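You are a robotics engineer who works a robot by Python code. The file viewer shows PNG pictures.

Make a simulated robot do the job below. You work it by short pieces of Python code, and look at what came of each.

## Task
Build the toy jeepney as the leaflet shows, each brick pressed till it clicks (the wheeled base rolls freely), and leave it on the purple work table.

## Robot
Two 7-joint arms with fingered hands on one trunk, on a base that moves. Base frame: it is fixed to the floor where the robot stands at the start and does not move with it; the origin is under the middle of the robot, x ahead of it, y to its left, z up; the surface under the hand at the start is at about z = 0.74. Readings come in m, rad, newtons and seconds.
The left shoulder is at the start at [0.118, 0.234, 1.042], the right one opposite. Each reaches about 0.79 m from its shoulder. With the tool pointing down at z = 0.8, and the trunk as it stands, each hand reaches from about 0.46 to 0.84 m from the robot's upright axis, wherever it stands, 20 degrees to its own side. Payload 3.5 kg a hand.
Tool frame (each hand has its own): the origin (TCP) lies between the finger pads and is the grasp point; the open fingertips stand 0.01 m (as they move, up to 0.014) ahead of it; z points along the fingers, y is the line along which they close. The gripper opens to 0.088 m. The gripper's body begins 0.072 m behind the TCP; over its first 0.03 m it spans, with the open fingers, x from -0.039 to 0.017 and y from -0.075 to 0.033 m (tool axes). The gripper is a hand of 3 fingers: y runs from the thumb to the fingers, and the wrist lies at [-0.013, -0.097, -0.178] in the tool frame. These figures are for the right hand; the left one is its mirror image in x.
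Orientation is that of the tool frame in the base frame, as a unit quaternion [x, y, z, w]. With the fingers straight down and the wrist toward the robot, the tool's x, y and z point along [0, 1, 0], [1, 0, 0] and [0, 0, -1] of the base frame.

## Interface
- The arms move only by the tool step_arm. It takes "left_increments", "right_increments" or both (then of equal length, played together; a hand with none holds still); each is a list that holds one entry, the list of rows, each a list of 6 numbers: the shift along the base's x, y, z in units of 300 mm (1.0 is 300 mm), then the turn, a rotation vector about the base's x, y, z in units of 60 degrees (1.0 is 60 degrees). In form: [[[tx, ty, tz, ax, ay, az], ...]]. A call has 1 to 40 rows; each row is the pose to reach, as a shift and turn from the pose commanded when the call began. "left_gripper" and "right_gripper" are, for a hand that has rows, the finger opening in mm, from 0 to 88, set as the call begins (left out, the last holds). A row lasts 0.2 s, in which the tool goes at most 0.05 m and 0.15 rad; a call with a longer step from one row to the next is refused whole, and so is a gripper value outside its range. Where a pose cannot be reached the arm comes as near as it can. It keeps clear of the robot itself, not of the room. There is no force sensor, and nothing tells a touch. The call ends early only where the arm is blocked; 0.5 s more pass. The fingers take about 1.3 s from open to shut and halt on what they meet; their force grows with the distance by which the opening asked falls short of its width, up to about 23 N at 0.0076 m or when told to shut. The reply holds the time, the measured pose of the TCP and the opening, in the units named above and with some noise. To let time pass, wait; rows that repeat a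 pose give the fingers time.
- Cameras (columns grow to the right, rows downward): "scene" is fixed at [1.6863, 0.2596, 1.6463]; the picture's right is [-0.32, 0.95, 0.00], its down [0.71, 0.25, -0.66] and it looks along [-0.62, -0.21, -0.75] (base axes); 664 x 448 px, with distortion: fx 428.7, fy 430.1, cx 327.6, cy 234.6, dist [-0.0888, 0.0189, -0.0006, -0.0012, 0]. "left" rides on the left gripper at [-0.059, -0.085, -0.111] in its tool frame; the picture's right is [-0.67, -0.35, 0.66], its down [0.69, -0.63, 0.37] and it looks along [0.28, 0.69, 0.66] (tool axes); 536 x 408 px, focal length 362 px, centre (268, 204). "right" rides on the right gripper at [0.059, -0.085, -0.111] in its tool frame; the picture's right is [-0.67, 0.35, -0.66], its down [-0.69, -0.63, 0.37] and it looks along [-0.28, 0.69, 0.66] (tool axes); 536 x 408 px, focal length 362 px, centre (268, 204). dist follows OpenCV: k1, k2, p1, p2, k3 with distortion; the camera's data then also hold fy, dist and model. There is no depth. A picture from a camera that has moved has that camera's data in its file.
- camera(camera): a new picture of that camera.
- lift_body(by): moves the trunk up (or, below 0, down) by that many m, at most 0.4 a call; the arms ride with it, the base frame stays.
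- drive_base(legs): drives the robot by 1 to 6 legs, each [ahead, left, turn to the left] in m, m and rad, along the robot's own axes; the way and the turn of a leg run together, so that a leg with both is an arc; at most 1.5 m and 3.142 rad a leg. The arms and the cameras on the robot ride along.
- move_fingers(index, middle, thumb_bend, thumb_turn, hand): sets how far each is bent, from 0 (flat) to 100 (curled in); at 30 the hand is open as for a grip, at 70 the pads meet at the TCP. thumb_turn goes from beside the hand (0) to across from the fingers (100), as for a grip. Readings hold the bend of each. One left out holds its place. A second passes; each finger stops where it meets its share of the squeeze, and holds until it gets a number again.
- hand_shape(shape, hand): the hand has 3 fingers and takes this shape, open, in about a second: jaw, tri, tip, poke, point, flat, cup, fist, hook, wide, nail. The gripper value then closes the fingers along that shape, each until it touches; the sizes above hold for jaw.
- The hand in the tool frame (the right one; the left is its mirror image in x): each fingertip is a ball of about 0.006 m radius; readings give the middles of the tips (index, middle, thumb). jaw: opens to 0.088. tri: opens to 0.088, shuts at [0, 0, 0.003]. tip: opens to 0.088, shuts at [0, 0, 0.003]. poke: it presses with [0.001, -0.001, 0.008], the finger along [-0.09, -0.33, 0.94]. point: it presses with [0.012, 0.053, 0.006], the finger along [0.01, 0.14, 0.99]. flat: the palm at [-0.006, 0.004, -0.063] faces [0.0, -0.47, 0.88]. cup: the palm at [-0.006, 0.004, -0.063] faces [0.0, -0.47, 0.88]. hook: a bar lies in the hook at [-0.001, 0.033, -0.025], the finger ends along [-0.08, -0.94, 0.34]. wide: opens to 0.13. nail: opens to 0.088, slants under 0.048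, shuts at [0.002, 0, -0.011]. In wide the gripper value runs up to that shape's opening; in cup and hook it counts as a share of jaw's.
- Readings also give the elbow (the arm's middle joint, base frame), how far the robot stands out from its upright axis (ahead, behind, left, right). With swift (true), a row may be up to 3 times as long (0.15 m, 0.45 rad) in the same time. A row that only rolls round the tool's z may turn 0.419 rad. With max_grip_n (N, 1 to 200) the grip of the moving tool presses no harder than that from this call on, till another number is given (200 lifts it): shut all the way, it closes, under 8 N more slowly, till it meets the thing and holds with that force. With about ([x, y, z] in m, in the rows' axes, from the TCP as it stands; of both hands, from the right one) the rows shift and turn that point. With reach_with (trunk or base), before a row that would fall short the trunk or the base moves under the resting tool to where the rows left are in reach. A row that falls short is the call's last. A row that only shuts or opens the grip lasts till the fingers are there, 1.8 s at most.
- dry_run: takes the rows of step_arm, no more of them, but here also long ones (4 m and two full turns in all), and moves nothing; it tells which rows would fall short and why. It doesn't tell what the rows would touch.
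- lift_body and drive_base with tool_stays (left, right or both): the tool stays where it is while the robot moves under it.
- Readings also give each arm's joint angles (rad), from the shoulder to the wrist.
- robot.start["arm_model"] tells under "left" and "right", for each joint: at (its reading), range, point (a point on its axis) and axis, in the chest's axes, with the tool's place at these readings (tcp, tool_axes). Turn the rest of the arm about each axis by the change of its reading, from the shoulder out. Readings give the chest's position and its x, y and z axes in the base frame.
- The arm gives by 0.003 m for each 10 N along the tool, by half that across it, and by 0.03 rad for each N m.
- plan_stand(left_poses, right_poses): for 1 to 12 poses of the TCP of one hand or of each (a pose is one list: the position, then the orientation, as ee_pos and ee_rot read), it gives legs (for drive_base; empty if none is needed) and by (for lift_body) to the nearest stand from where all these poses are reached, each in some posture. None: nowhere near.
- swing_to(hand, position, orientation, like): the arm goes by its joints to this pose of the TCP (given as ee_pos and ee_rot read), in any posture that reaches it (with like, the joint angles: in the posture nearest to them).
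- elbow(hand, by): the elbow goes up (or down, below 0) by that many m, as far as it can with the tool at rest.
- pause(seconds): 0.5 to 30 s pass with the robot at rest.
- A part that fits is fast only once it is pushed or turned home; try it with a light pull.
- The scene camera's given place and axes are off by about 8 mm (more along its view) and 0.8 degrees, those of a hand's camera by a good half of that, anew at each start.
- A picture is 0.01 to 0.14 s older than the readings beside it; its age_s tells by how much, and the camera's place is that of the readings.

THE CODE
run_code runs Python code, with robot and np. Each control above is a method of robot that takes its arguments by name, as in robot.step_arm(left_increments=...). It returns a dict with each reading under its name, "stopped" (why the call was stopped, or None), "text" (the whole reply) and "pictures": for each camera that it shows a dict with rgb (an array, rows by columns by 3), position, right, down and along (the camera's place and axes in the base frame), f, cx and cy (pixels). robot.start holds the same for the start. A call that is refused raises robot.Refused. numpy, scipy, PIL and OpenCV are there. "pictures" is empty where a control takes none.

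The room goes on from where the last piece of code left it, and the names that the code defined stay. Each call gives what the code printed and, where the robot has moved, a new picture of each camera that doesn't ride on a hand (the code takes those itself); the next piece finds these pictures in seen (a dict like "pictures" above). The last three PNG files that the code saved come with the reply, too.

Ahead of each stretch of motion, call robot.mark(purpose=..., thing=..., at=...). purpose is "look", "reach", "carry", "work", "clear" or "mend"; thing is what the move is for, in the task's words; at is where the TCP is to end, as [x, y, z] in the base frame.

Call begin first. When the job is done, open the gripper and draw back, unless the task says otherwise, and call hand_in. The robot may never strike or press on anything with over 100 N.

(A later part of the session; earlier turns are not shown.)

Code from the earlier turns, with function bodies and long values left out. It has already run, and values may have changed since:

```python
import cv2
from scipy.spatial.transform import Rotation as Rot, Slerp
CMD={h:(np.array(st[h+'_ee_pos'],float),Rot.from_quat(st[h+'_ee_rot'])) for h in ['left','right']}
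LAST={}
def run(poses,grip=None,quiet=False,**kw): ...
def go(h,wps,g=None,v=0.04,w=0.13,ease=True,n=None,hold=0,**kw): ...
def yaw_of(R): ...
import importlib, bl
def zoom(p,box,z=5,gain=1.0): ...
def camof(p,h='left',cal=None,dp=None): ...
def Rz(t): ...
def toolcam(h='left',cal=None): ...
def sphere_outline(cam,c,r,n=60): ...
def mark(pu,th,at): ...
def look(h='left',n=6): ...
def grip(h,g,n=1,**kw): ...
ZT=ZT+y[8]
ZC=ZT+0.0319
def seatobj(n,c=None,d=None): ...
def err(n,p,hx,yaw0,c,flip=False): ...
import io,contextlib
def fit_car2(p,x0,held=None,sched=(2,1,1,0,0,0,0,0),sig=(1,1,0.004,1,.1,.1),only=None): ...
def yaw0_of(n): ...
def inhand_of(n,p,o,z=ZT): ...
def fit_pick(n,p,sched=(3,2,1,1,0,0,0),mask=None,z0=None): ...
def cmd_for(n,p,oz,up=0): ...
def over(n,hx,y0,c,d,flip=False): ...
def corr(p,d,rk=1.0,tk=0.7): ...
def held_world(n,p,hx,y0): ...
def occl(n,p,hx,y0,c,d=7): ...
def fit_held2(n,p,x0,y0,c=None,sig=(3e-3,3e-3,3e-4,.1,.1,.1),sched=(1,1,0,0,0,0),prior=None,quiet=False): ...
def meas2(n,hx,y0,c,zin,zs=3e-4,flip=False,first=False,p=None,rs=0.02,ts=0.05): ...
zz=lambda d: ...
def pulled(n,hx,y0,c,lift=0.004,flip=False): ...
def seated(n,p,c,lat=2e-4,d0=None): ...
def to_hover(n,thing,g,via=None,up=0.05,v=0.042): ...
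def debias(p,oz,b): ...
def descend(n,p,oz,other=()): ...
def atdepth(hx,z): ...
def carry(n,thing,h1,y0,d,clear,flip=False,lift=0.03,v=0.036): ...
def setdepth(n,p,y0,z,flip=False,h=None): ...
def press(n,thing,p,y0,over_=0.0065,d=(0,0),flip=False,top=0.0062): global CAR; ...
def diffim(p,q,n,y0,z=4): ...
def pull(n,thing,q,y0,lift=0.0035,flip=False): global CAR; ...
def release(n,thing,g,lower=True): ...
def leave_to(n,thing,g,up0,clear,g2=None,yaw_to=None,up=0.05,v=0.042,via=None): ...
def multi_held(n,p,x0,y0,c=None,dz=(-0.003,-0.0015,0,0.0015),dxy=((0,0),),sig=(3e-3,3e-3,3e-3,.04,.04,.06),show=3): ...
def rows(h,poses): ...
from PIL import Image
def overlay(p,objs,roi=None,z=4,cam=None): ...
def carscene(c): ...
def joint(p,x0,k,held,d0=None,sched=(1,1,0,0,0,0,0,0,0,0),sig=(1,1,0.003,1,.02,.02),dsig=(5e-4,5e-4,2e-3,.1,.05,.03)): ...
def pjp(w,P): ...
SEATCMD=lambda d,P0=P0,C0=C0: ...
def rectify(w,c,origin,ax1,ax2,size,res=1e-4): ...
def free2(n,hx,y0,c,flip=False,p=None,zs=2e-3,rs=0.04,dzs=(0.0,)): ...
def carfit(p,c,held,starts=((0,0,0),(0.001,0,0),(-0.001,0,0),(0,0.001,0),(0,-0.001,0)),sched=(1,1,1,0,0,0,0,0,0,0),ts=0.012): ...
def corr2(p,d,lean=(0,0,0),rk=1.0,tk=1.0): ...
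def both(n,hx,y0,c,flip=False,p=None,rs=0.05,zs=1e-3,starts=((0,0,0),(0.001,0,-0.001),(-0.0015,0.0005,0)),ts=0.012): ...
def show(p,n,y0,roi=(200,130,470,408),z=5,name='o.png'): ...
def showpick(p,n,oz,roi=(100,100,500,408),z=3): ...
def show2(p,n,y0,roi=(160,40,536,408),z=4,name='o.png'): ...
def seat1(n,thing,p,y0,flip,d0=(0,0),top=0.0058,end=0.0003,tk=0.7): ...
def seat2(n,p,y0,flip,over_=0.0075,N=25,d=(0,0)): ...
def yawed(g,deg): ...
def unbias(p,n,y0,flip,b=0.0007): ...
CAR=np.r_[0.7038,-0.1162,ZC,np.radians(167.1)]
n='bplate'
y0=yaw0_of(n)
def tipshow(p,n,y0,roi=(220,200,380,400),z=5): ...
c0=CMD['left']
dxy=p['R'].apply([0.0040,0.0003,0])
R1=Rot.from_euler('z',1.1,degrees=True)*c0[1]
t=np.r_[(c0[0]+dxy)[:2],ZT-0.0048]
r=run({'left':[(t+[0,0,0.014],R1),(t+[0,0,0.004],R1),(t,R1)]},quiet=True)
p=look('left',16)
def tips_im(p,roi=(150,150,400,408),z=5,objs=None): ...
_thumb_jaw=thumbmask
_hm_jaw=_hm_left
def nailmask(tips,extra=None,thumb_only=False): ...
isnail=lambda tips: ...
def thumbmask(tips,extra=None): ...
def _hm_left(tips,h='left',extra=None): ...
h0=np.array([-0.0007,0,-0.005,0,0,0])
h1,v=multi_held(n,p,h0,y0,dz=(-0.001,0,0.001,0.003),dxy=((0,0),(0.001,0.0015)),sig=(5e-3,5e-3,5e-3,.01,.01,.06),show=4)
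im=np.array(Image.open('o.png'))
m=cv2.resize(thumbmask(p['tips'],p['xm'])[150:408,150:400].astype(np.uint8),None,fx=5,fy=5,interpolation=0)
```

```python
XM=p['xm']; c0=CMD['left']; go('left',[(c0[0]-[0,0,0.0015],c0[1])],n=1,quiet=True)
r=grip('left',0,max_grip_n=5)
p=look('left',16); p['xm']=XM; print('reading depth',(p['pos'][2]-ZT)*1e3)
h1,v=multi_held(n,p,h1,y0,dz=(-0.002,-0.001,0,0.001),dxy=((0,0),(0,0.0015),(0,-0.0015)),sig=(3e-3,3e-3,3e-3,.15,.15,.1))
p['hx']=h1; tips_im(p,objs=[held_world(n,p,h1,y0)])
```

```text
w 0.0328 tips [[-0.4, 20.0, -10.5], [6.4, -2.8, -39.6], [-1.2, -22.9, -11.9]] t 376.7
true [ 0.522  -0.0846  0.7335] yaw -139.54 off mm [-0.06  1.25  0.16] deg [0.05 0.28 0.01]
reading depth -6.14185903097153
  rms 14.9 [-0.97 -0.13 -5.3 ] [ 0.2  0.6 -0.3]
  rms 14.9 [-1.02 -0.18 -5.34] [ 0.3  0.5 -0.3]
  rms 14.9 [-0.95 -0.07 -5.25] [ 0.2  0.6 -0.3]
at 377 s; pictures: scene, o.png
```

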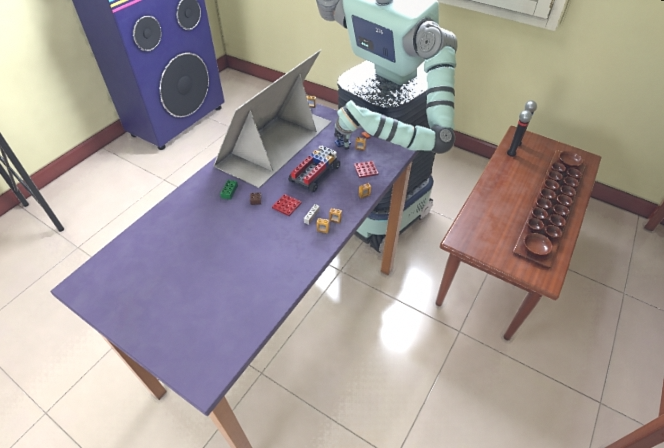

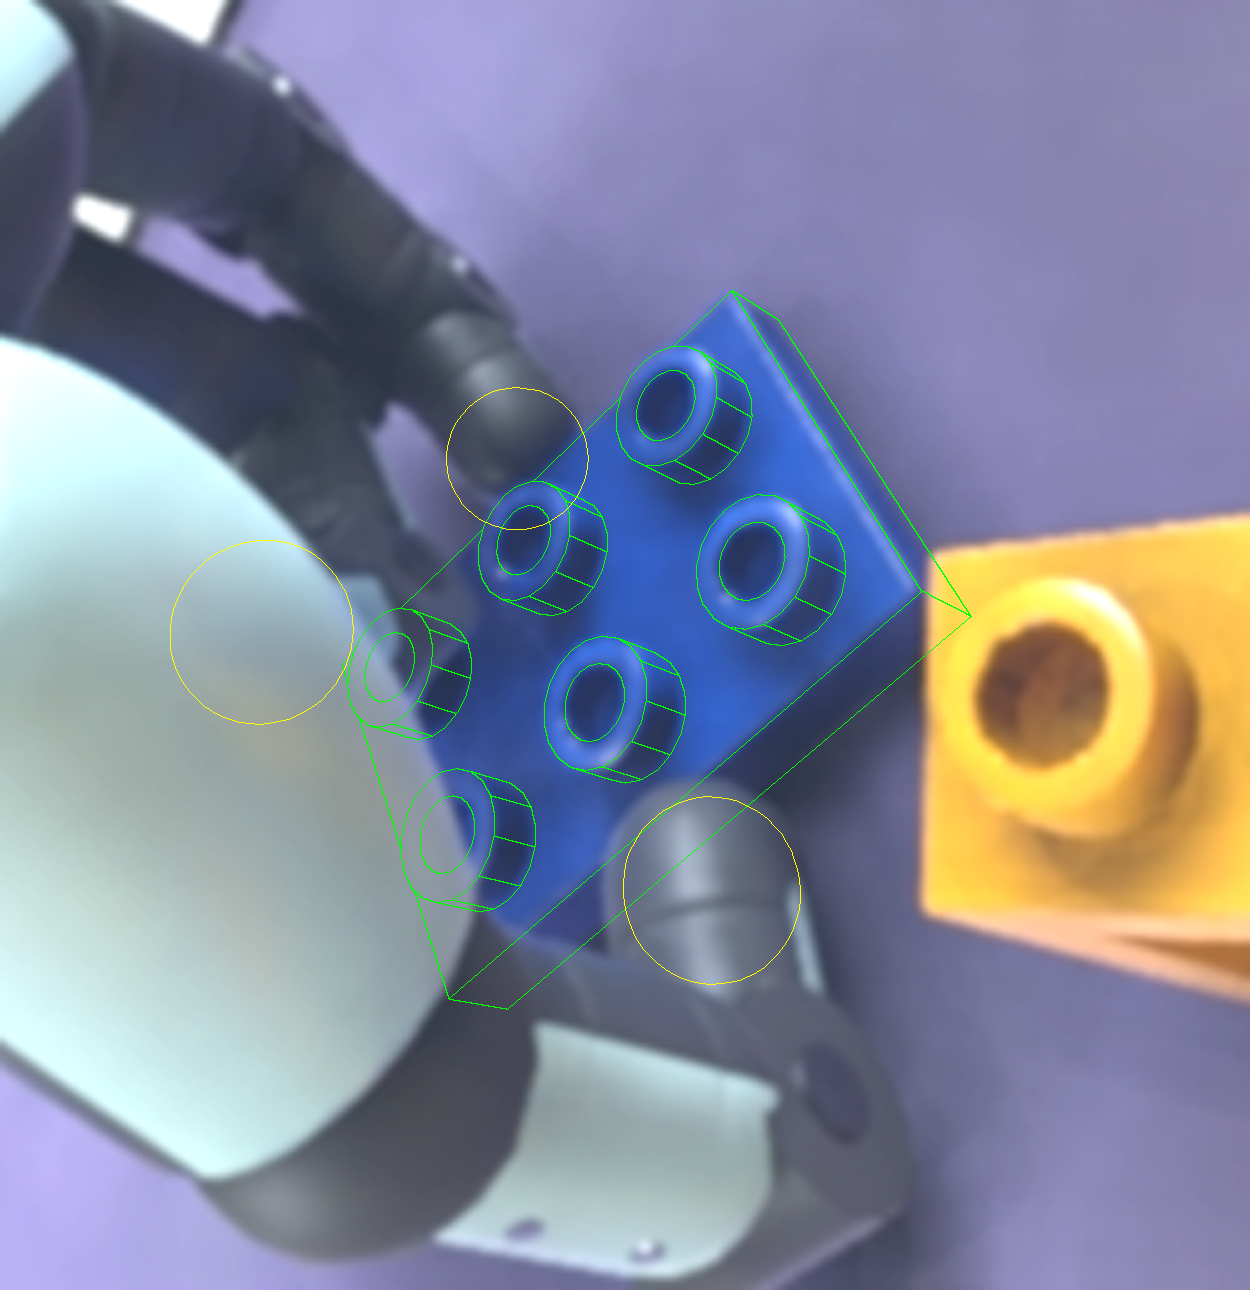

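```python
c0=CMD['left']; gseat=over(n,atdepth(h1,-0.006),y0,CAR,(0,0,0.01),False); print(yaw_of(gseat[1]))
mark('carry','blue 2x3 plate',gseat[0]); r=run({'left':[(c0[0]+[0,0,z],c0[1]) for z in (0.004,0.012,0.020)]},quiet=True); print(r['left_grip_width'],(np.array(r['left_fingertips'])*1e3).round(1).tolist())
p=look('left',16)
h2,v=multi_held(n,p,h1,y0,dz=(-0.002,-0.001,0,0.001),dxy=((0,0),(0,0.0015),(0,-0.0015)),sig=(3e-3,3e-3,3e-3,.15,.15,.1))
p['hx']=h2; tips_im(p,objs=[held_world(n,p,h2,y0)])
```

```text
-103.2094058918176
0.0262 [[-2.5, 18.4, -10.4], [7.0, -2.8, -46.6], [-1.4, -20.7, -10.8]]
true [ 0.5234 -0.0846  0.7512] yaw -139.54 off mm [ 1.34  1.23 -2.13] deg [0.09 0.23 0.01]
  rms 15.9 [ 0.43  1.4  -1.15] [-6.5  6.  -0.3]
  rms 16.1 [ 0.68  1.93 -0.57] [-7.   5.8 -0. ]
  rms 22.9 [-0.69  2.13 -6.23] [0.3 3.  0.6]
at 378 s; pictures: scene, o.png
```

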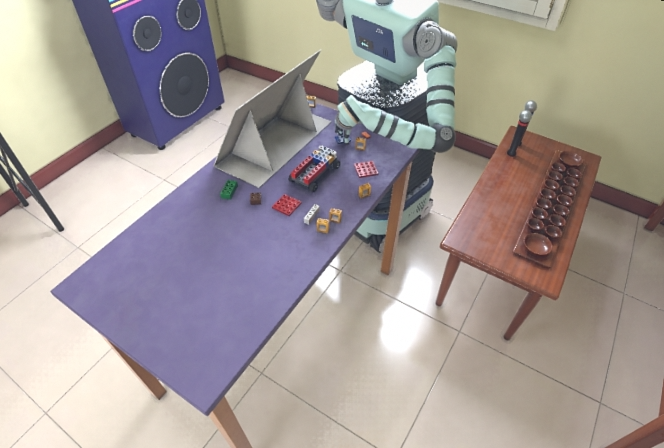

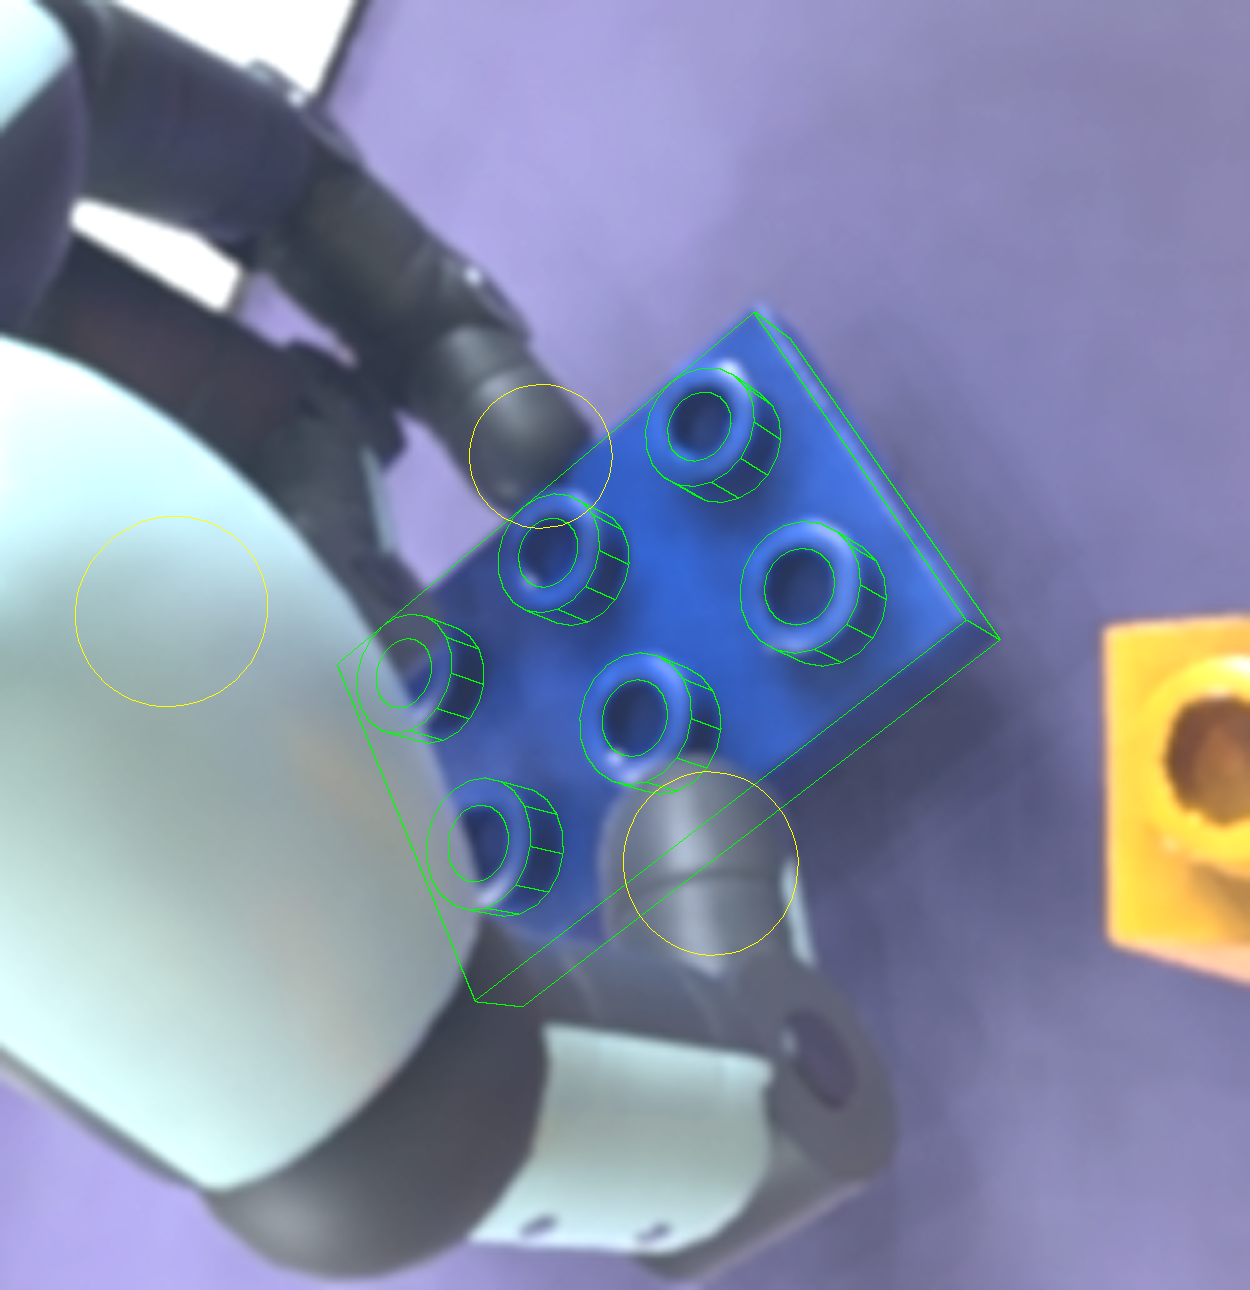

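```python
R_=[]
for z in (-0.004,-0.002,0,0.002):
    for a in ((-8,6),(-12,8),(-4,4)):
        x,v=fit_held2(n,p,np.r_[atdepth(h2,z)[:3],np.radians(a),0],y0,None,sig=(5e-3,5e-3,5e-3,.3,.3,.1),sched=(2,1,1,0,0,0,0,0,0,0),quiet=True); R_.append((v.rms,x))
R_.sort(key=lambda t:t[0])
for r_,x in R_[:6]: print(round(r_,1),(x[:3]*1e3).round(2),np.degrees(x[3:]).round(1))
h2=R_[0][1]; p['hx']=h2; tips_im(p,objs=[held_world(n,p,h2,y0)])
print(LAST['r']['text'][:420])
```

```text
15.6 [ 0.1   1.31 -1.32] [-6.5  5.2  0.2]
15.6 [ 0.08  1.32 -1.3 ] [-6.5  5.1  0.2]
15.6 [ 0.18  1.24 -1.36] [-6.4  5.6 -0.1]
15.8 [ 0.33  1.4  -1.18] [-6.6  5.7 -0.1]
16.1 [ 0.73  1.92 -0.6 ] [-7.   6.1 -0.2]
16.2 [ 0.81  1.81 -0.73] [-6.9  6.6 -0.6]
clock: 377.8
left_ee_pos: [0.5232, -0.0828, 0.7515]
left_ee_rot: [0.908, -0.42, -0.001, -0.001]
left_grip_width: 0.0262
left_shape: nail
left_bend: [70.0, 98.0, 50.0, 100.0]
left_fingertips: [[-0.0025, 0.0184, -0.0104], [0.007, -0.0028, -0.0466], [-0.0014, -0.0207, -0.0108]]
left_joint angles: [0.794, 0.789, -0.522, 2.004, 2.112, -1.854, -0.342]
left_elbow: [0.5431, 0.2419, 0.8555]
right_ee_pos: [0.2288, -0.5927, 1.0
at 378 s; pictures: o.png
```

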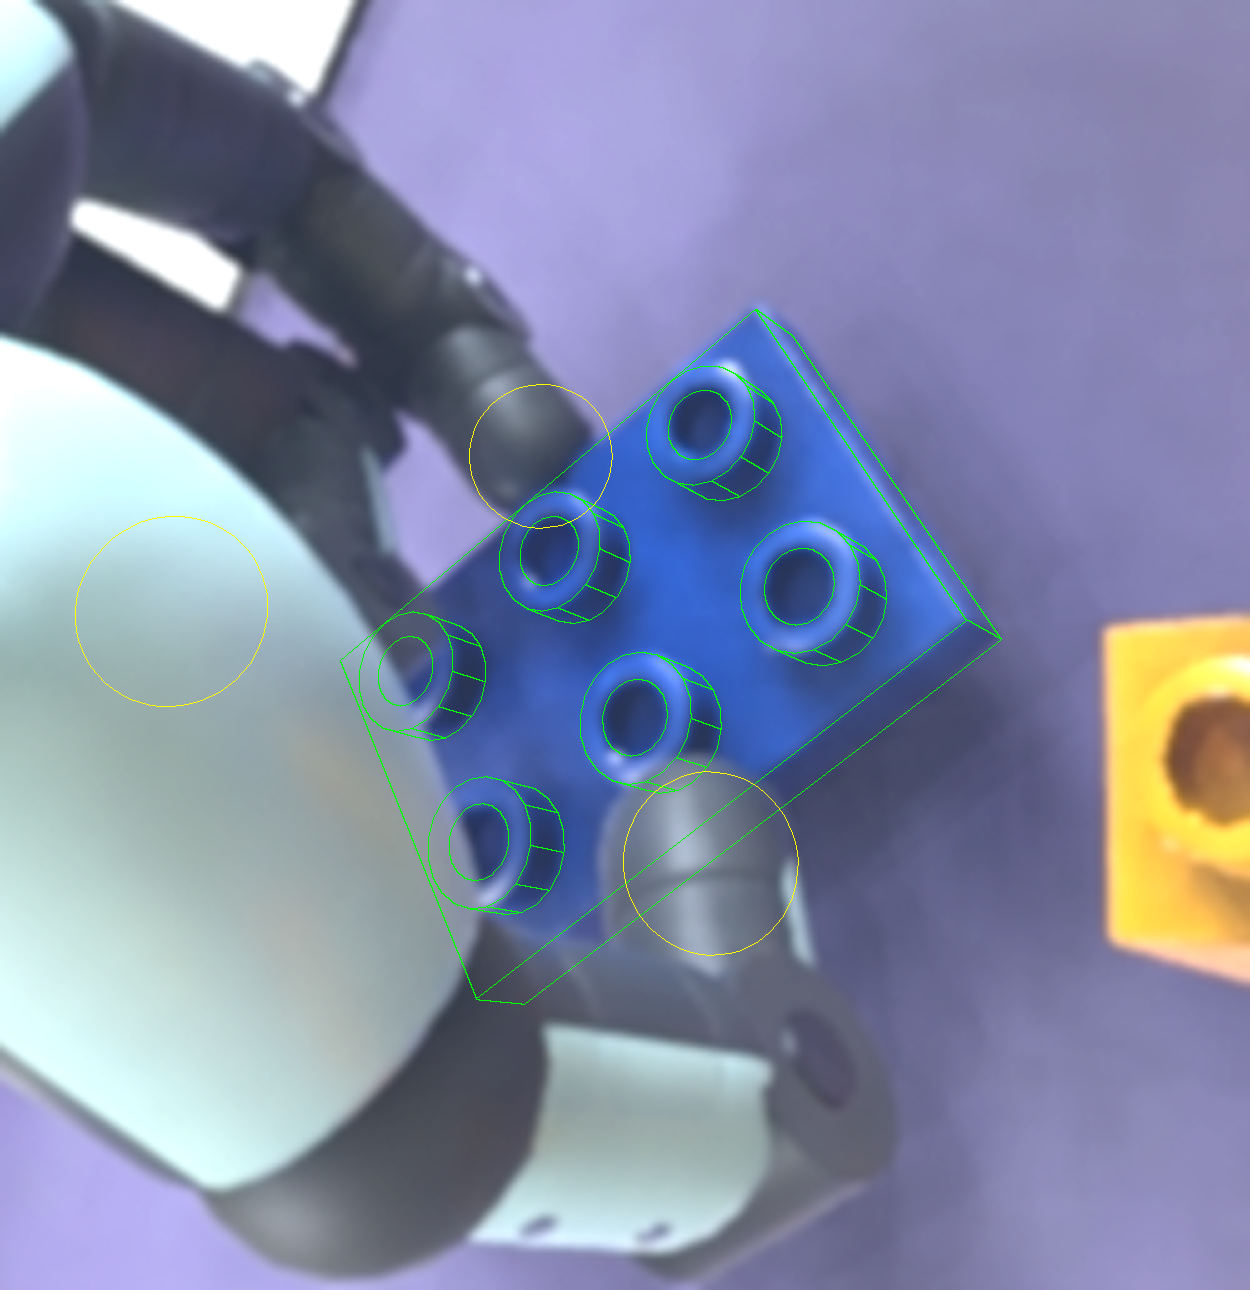

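```python
r=robot.pause(seconds=1.0); LAST['r']=r; print(r['left_grip_width'],r['left_bend'],(np.array(r['left_fingertips'])*1e3).round(1).tolist())
p2=look('left',16)
h3,v=fit_held2(n,p2,h2,y0,None,sig=(5e-3,5e-3,5e-3,.3,.3,.1),sched=(2,1,1,0,0,0,0,0,0,0))
Image.fromarray(np.hstack([zoom(w_,(210,190,370,380),5,1.3) for w_ in (p,p2)])).save('o.png')
```

```text
0.0262 [70.0, 100.0, 50.0, 100.0] [[-2.5, 18.4, -10.4], [7.0, -1.9, -48.2], [-1.4, -20.7, -10.8]]
true [ 0.5232 -0.0846  0.751 ] yaw -139.55 off mm [ 1.14  1.22 -2.31] deg [0.08 0.27 0.  ]
held bplate [ 0.02  0.97 -1.46] deg [-6.7  5.7 -0.1] sd [0.19 0.25 0.3 ] [0.4 0.4 0.3] rms 15.7
at 379 s; pictures: scene, o.png
```

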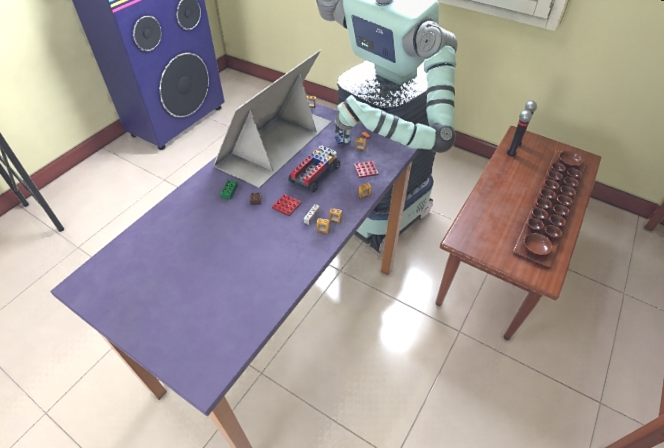

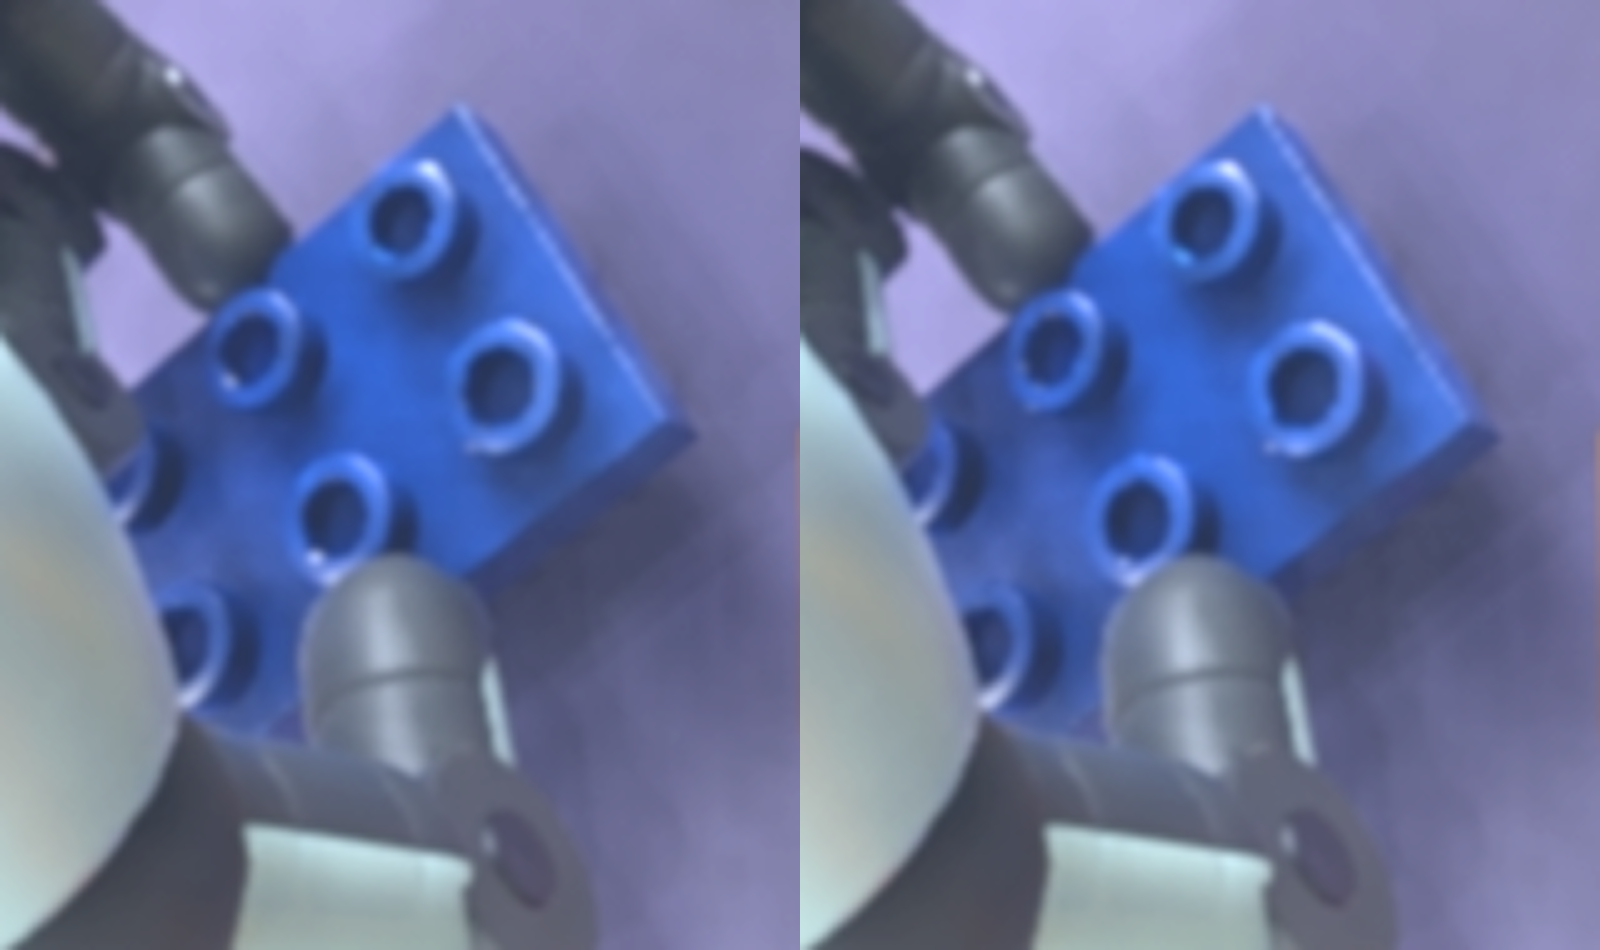

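```python
h1=atdepth(h3,-0.0021); flip=False
r=carry(n,'blue 2x3 plate',h1,y0,(0,0,0.010),0.808,flip=flip,lift=0.025,v=0.024)
p=both(n,h3,y0,CAR,flip,rs=0.08); u=unbias(p,n,y0,flip,0.0007); show2(p,n,y0,roi=(160,100,480,408),z=5)
```

```text
9 every row is in reach
0.0258 [1.025, 0.86, -0.515, 1.707, 2.014, -1.773, 0.065] None
true [ 0.6502 -0.1014  0.7966] yaw -103.26 off mm [ 2.    2.77 -2.1 ] deg [0.02 0.   0.12]
  car [ 706.58 -119.17  769.99] [165.07   0.65  -0.12] rms 23.5
  car [ 706.38 -117.97  769.66] [166.01  -0.37  -0.32] rms 30.8
  car [ 705.57 -116.73  771.67] [166.71  -0.13   1.09] rms 42.4
held bplate [-0.03  1.28 -1.  ] deg [-7.   7.6  0.6] sd [0.13 0.22 0.26] [0.3 0.4 0.2] rms 20.3
off seat (car axes) mm [ 3.01 -0.95  8.11] deg [-0.4  1.9  1.3]
unbiased off seat (car axes) mm [ 3.31 -1.33  8.9 ] deg [-0.4  1.9  1.3]
at 381 s; pictures: scene, o.png
```

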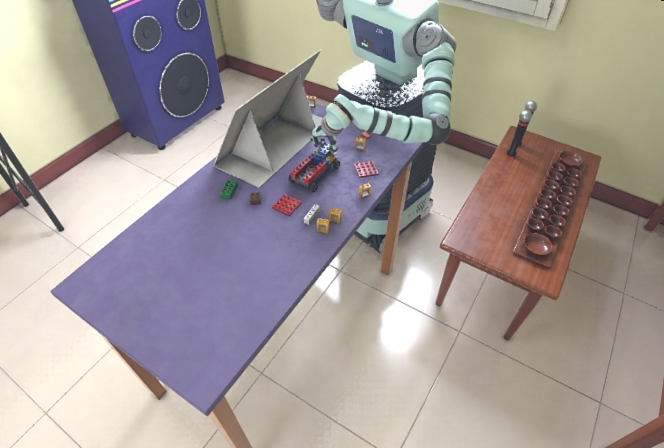

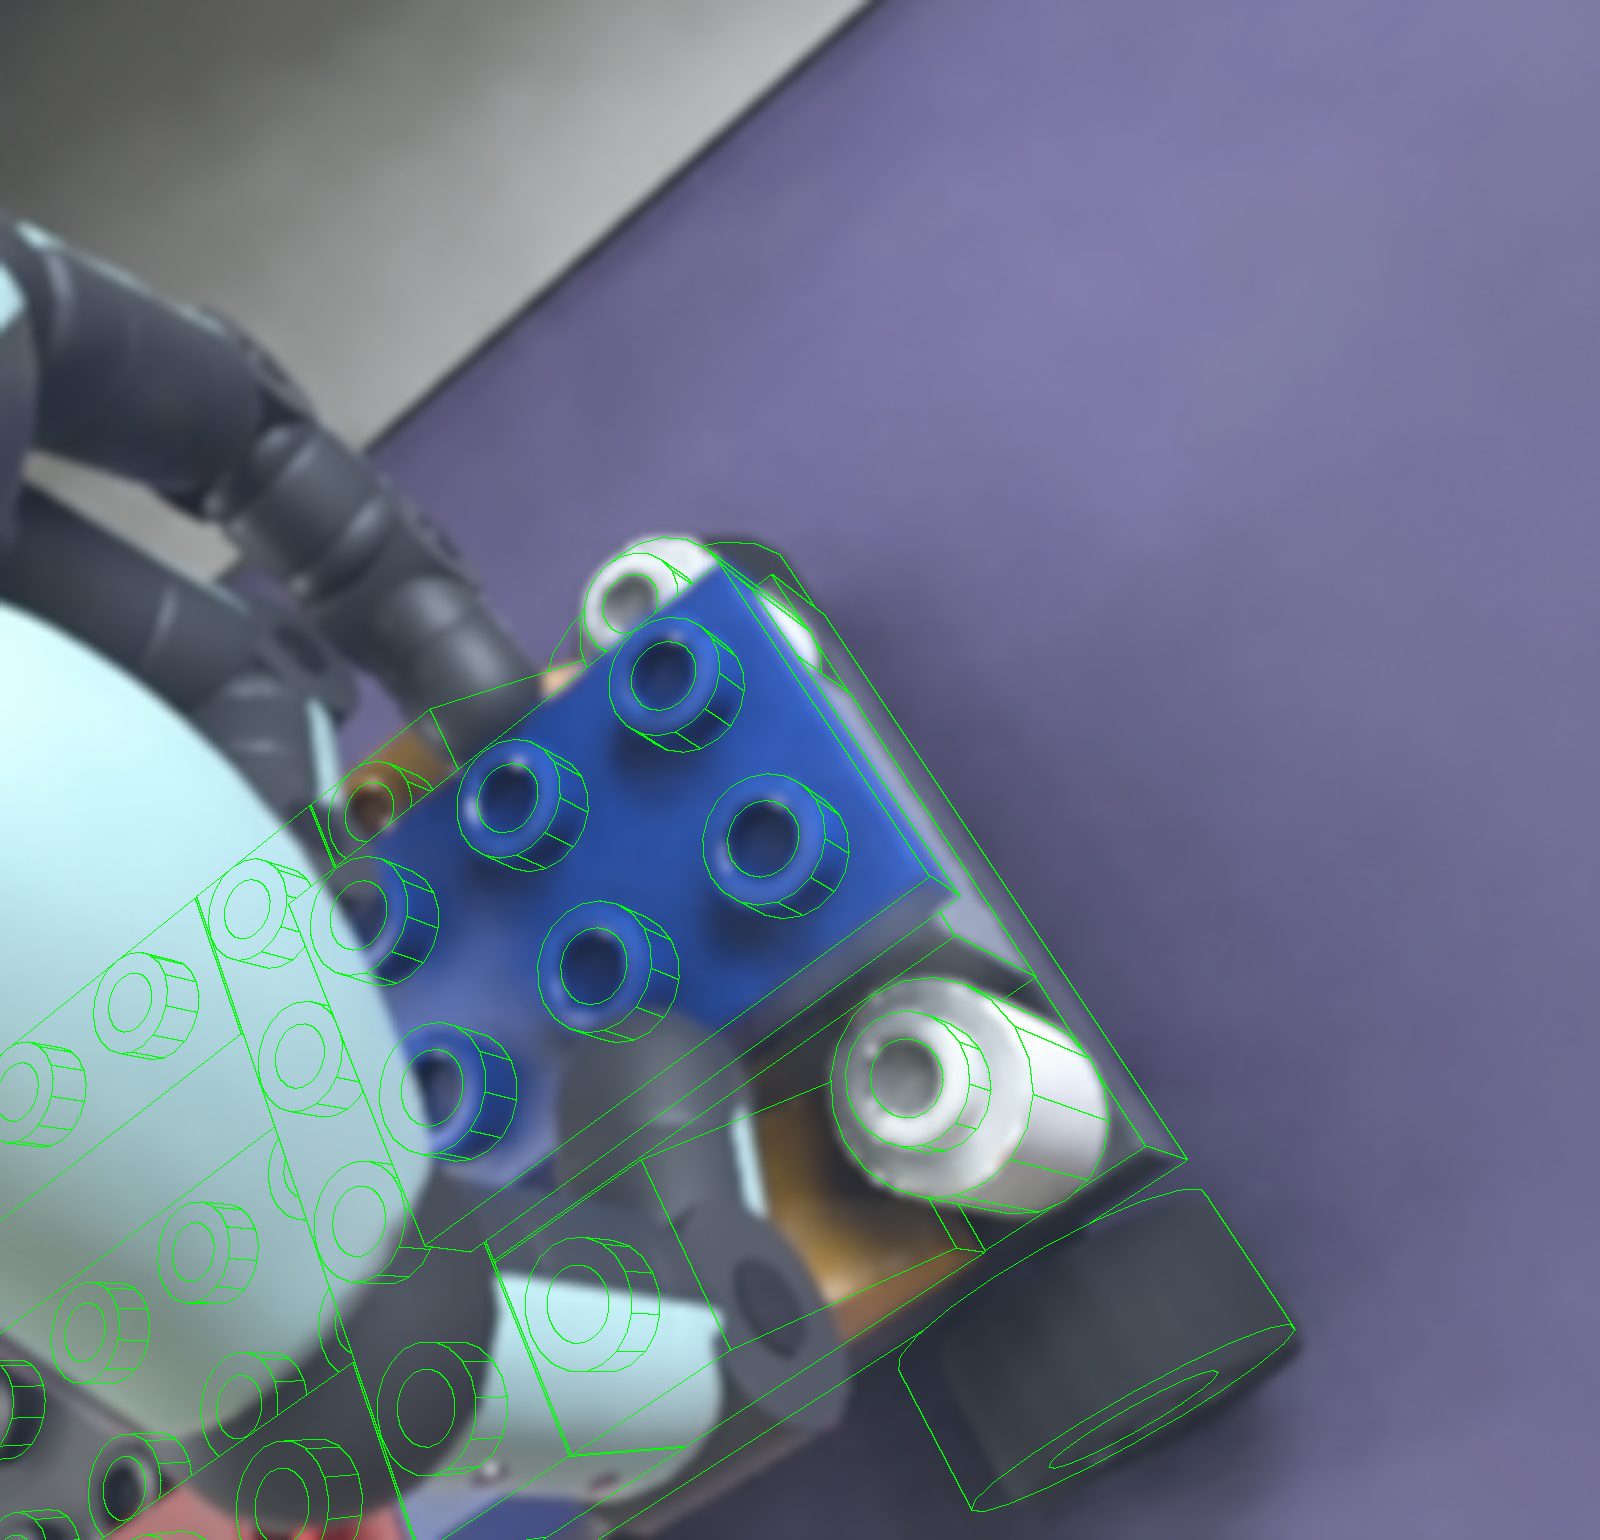

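```python
def carfit_front(p,c,held,X=0.056,yaws=(-1.5,0,1,2),dzs=(0,0.0015),ts=0.006,show=5,sched=(1,1,0,0,0,0,0,0,0,0,0,0)):
    R_=[]; f0=c[:3]+Rz(c[3])@[X,0,0]; ray=f0+[0,0,0.019]-p['position']; ray/=-ray[2]
    for dy in yaws:
        for dz in dzs:
            ya=c[3]+np.radians(dy); c1=np.r_[f0-ray*dz-Rz(ya)@[X,0,0],ya,0,0]
            with contextlib.redirect_stdout(io.StringIO()): c2,vc=fit_car2(p,c1,held,sched=sched,sig=(1,1,0.003,1,ts,ts))
            R_.append((vc.rms,c2,vc))
    R_.sort(key=lambda t:t[0])
    for r_,c2,vc in R_[:show]: print('  car',(c2[:3]*1e3).round(2),np.degrees(c2[3:]).round(2),'rms %.1f'%r_,'seat',(seatobj(held[0],c2)[2]*1e3).round(2))
    return R_[0][1],R_[0][2]
c2,vc=carfit_front(p,p['car'],(n,p['hx'],y0),show=8)
p['car']=c2; u=unbias(p,n,y0,flip,0.0007)
```

```text
car [ 706.61 -119.21  770.21] [164.95   0.38  -0.05] rms 23.6 seat [ 652.58 -104.56  789.46]
  car [ 706.61 -119.23  770.21] [164.94   0.39  -0.04] rms 23.6 seat [ 652.58 -104.56  789.45]
  car [ 706.62 -119.25  770.07] [164.96   0.34  -0.1 ] rms 23.6 seat [ 652.6  -104.61  789.37]
  car [ 706.6 -119.3  770. ] [164.94   0.39  -0.13] rms 23.6 seat [ 652.6  -104.63  789.33]
  car [ 706.63 -119.19  770.33] [164.97   0.4    0.02] rms 23.6 seat [ 652.58 -104.54  789.5 ]
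  car [ 706.63 -119.21  770.2 ] [164.97   0.34  -0.04] rms 23.7 seat [ 652.59 -104.58  789.44]
  car [ 706.65 -119.17  770.1 ] [165.03   0.26  -0.06] rms 23.7 seat [ 652.59 -104.62  789.35]
  car [ 706.68 -119.12  770.08] [165.08   0.23  -0.07] rms 23.7 seat [ 652.61 -104.63  789.34]
unbiased off seat (car axes) mm [ 3.32 -1.37  8.74] deg [-0.1  1.9  1.5]
at 381 s; pictures: none, as the robot has not moved
```

```python
CAR=np.r_[c2[:2],ZC,c2[3]]
g=corr(u,[0,0,0.0062],tk=0.8); r=go('left',[g],n=2,quiet=True); print(r['left_grip_width'])
def both2(n,hx,y0,c,flip,rs=0.06,X=0.056,yaws=(-0.5,0.5),dzs=(0,0.0012),b=0.0007):
    p=look('left',16)
    h2,v=fit_held2(n,p,hx,y0,c,sig=(2e-3,2e-3,2e-3,rs,rs,rs),sched=(2,1,1,0,0,0),quiet=True)
    with contextlib.redirect_stdout(io.StringIO()): c1,_=fit_car2(p,np.r_[c[:4],0,0],(n,h2,y0),sched=(3,2,2,1,1),sig=(0.003,0.003,0.002,0.01,.006,.006))
    c2,vc=carfit_front(p,c1,(n,h2,y0),X=X,yaws=yaws,dzs=dzs,show=3)
    h2,v=fit_held2(n,p,h2,y0,c2,sig=(2e-3,2e-3,2e-3,rs,rs,rs),sched=(1,0,0,0,0,0,0)); e,a=err(n,p,h2,y0,c2,flip); p.update(hx=h2,car=c2,e=e,a=a,v=v,vc=vc)
    return p,unbias(p,n,y0,flip,b)
p,u=both2(n,p['hx'],y0,c2,flip); show2(p,n,y0,roi=(200,170,440,408),z=5)
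```

```text
0.0258
true [ 0.652  -0.1053  0.7944] yaw -105.10 off mm [ 1.    1.03 -1.74] deg [-0.16 -0.17 -0.09]
  car [ 705.5  -120.03  770.06] [165.14   0.33   0.41] rms 23.6 seat [ 651.27 -105.53  788.85]
  car [ 705.5  -120.05  769.97] [165.15   0.35   0.4 ] rms 23.6 seat [ 651.27 -105.55  788.78]
  car [ 705.51 -120.01  770.07] [165.16   0.36   0.42] rms 23.6 seat [ 651.28 -105.51  788.86]
held bplate [-0.22  0.9  -1.39] deg [-6.7  7.4  0.6] sd [0.11 0.19 0.24] [0.4 0.4 0.2] rms 19.9
off seat (car axes) mm [-0.68  0.72  6.81] deg [-0.1 -0.1 -0.5]
unbiased off seat (car axes) mm [-0.42  0.32  7.61] deg [-0.1 -0.1 -0.5]
at 382 s; pictures: scene, o.png
```

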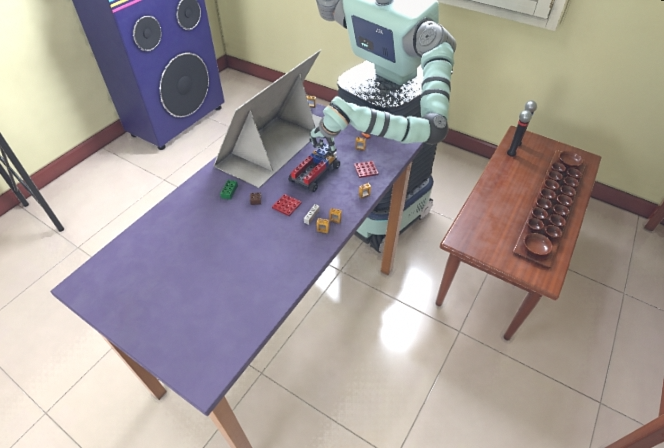

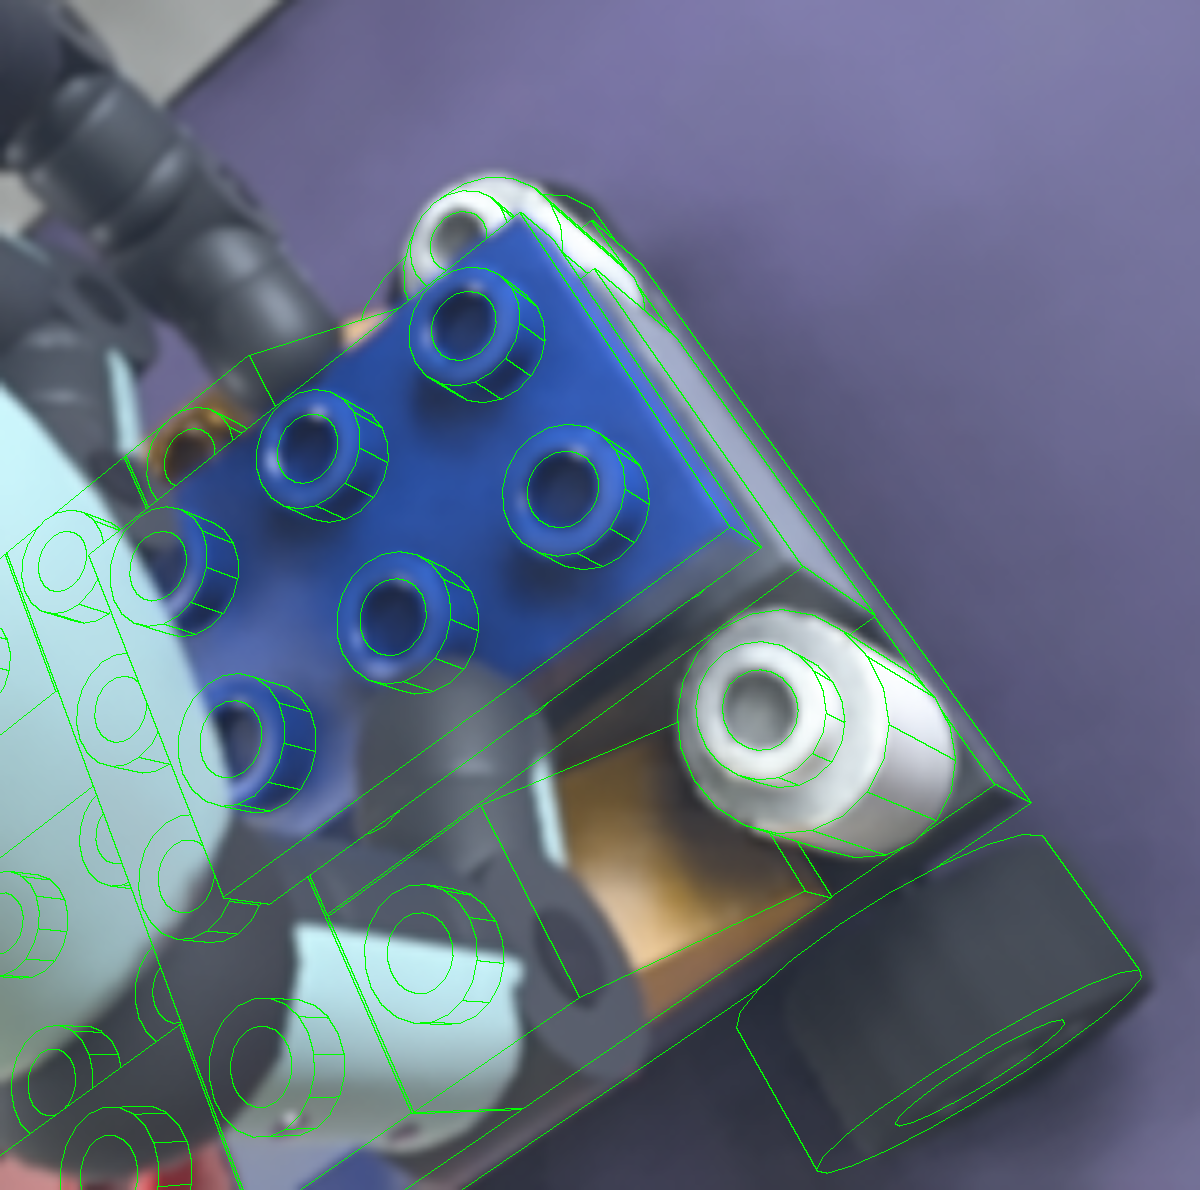

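```python
u['e']=np.array([-0.5,0.5,7.0])*1e-3
ref=corr(u,[0,0,0],tk=0.5,rk=0.8); Rc=Rz(u['car'][3]); LAST['at']=at=lambda d:(ref[0]+Rc@np.array(d),ref[1])
W=[at(d) for d in ([0,0,0.0055],[0,0,0.0035],[0,0,0.0018])]
mark('work','blue 2x3 plate',at([0,0,0])[0]); r=run({'left':W},quiet=True); print(r['left_grip_width'],r['stopped'])
q,u=both2(n,p['hx'],y0,p['car'],flip); show2(q,n,y0,roi=(200,170,440,408),z=5)
```

```text
0.026 None
true [ 0.6522 -0.1034  0.7919] yaw -104.46 off mm [1.56 2.35 0.93] deg [-0.08 -0.16  0.15]
  car [ 705.66 -118.2   771.35] [164.89   0.52   0.28] rms 24.8 seat [ 651.55 -103.41  790.27]
  car [ 705.65 -118.35  770.96] [164.89   0.54   0.2 ] rms 24.9 seat [ 651.57 -103.57  789.96]
  car [ 705.62 -118.36  770.7 ] [164.94   0.61   0.08] rms 25.0 seat [ 651.56 -103.61  789.82]
held bplate [-0.17  1.14 -1.52] deg [-7.   7.9  0.6] sd [0.11 0.2  0.23] [0.4 0.4 0.2] rms 20.7
off seat (car axes) mm [-0.7   1.16  2.96] deg [-0.   0.6  0.5]
unbiased off seat (car axes) mm [-0.43  0.76  3.76] deg [-0.   0.6  0.5]
at 383 s; pictures: scene, o.png
```

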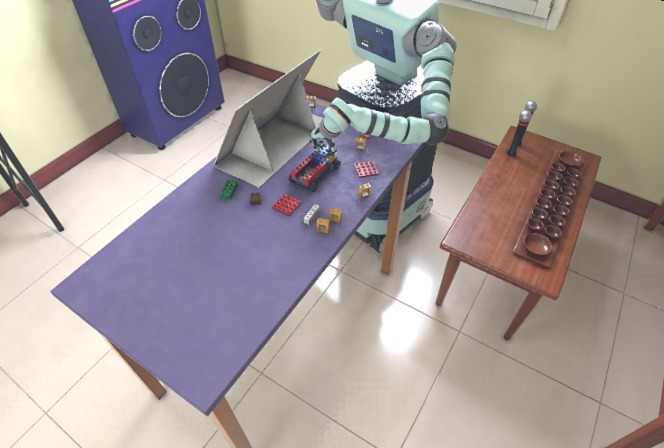

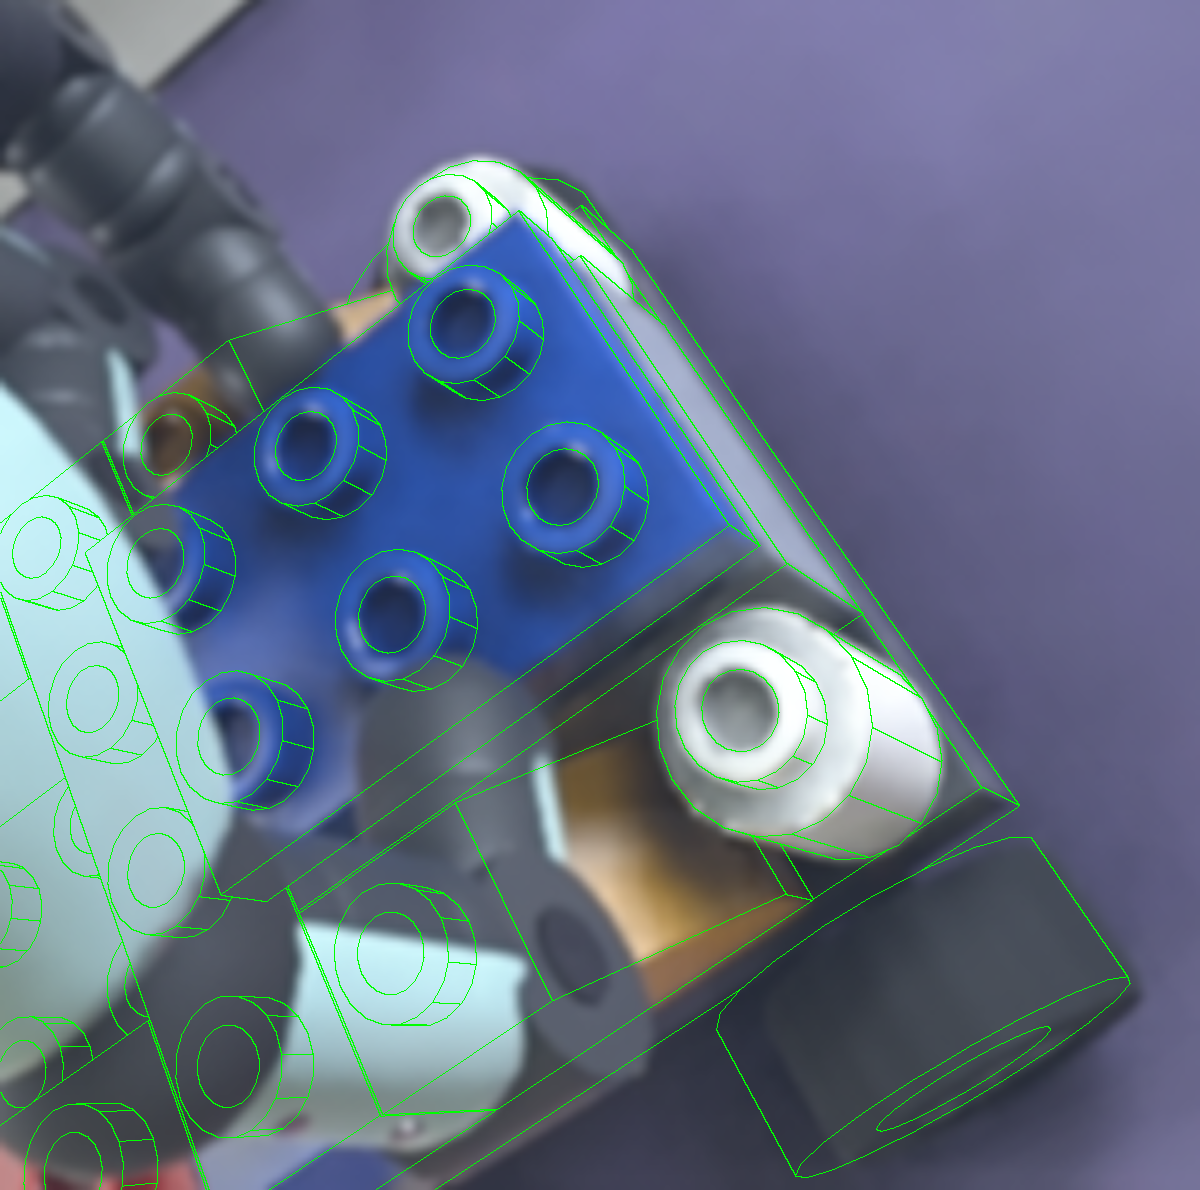

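```python
W=[at(d) for d in ([0.0002,-0.0004,0.0034],[0.0005,-0.0010,0.0032],[0.0005,-0.0010,0.0012])]
r=run({'left':W},quiet=True); print(r['left_grip_width'],r['stopped'])
q,u=both2(n,q['hx'],y0,q['car'],flip); show2(q,n,y0,roi=(200,170,440,408),z=5)
```

```text
0.0263 None
true [ 0.6522 -0.103   0.7916] yaw -104.47 off mm [1.75 1.65 1.25] deg [-0.08 -0.19  0.14]
  car [ 705.63 -117.97  771.69] [164.88   0.47   0.44] rms 24.6 seat [ 651.47 -103.17  790.46]
  car [ 705.62 -118.    771.66] [164.85   0.48   0.42] rms 24.7 seat [ 651.48 -103.17  790.44]
  car [ 705.6  -118.02  771.49] [164.86   0.5    0.35] rms 24.7 seat [ 651.48 -103.21  790.35]
held bplate [-0.29  1.   -2.11] deg [-6.7  8.2  0.5] sd [0.11 0.19 0.26] [0.3 0.4 0.2] rms 20.6
off seat (car axes) mm [-0.65  0.93  3.1 ] deg [-0.3  0.7  0.5]
unbiased off seat (car axes) mm [-0.38  0.53  3.9 ] deg [-0.3  0.7  0.5]
at 384 s; pictures: scene, o.png
```

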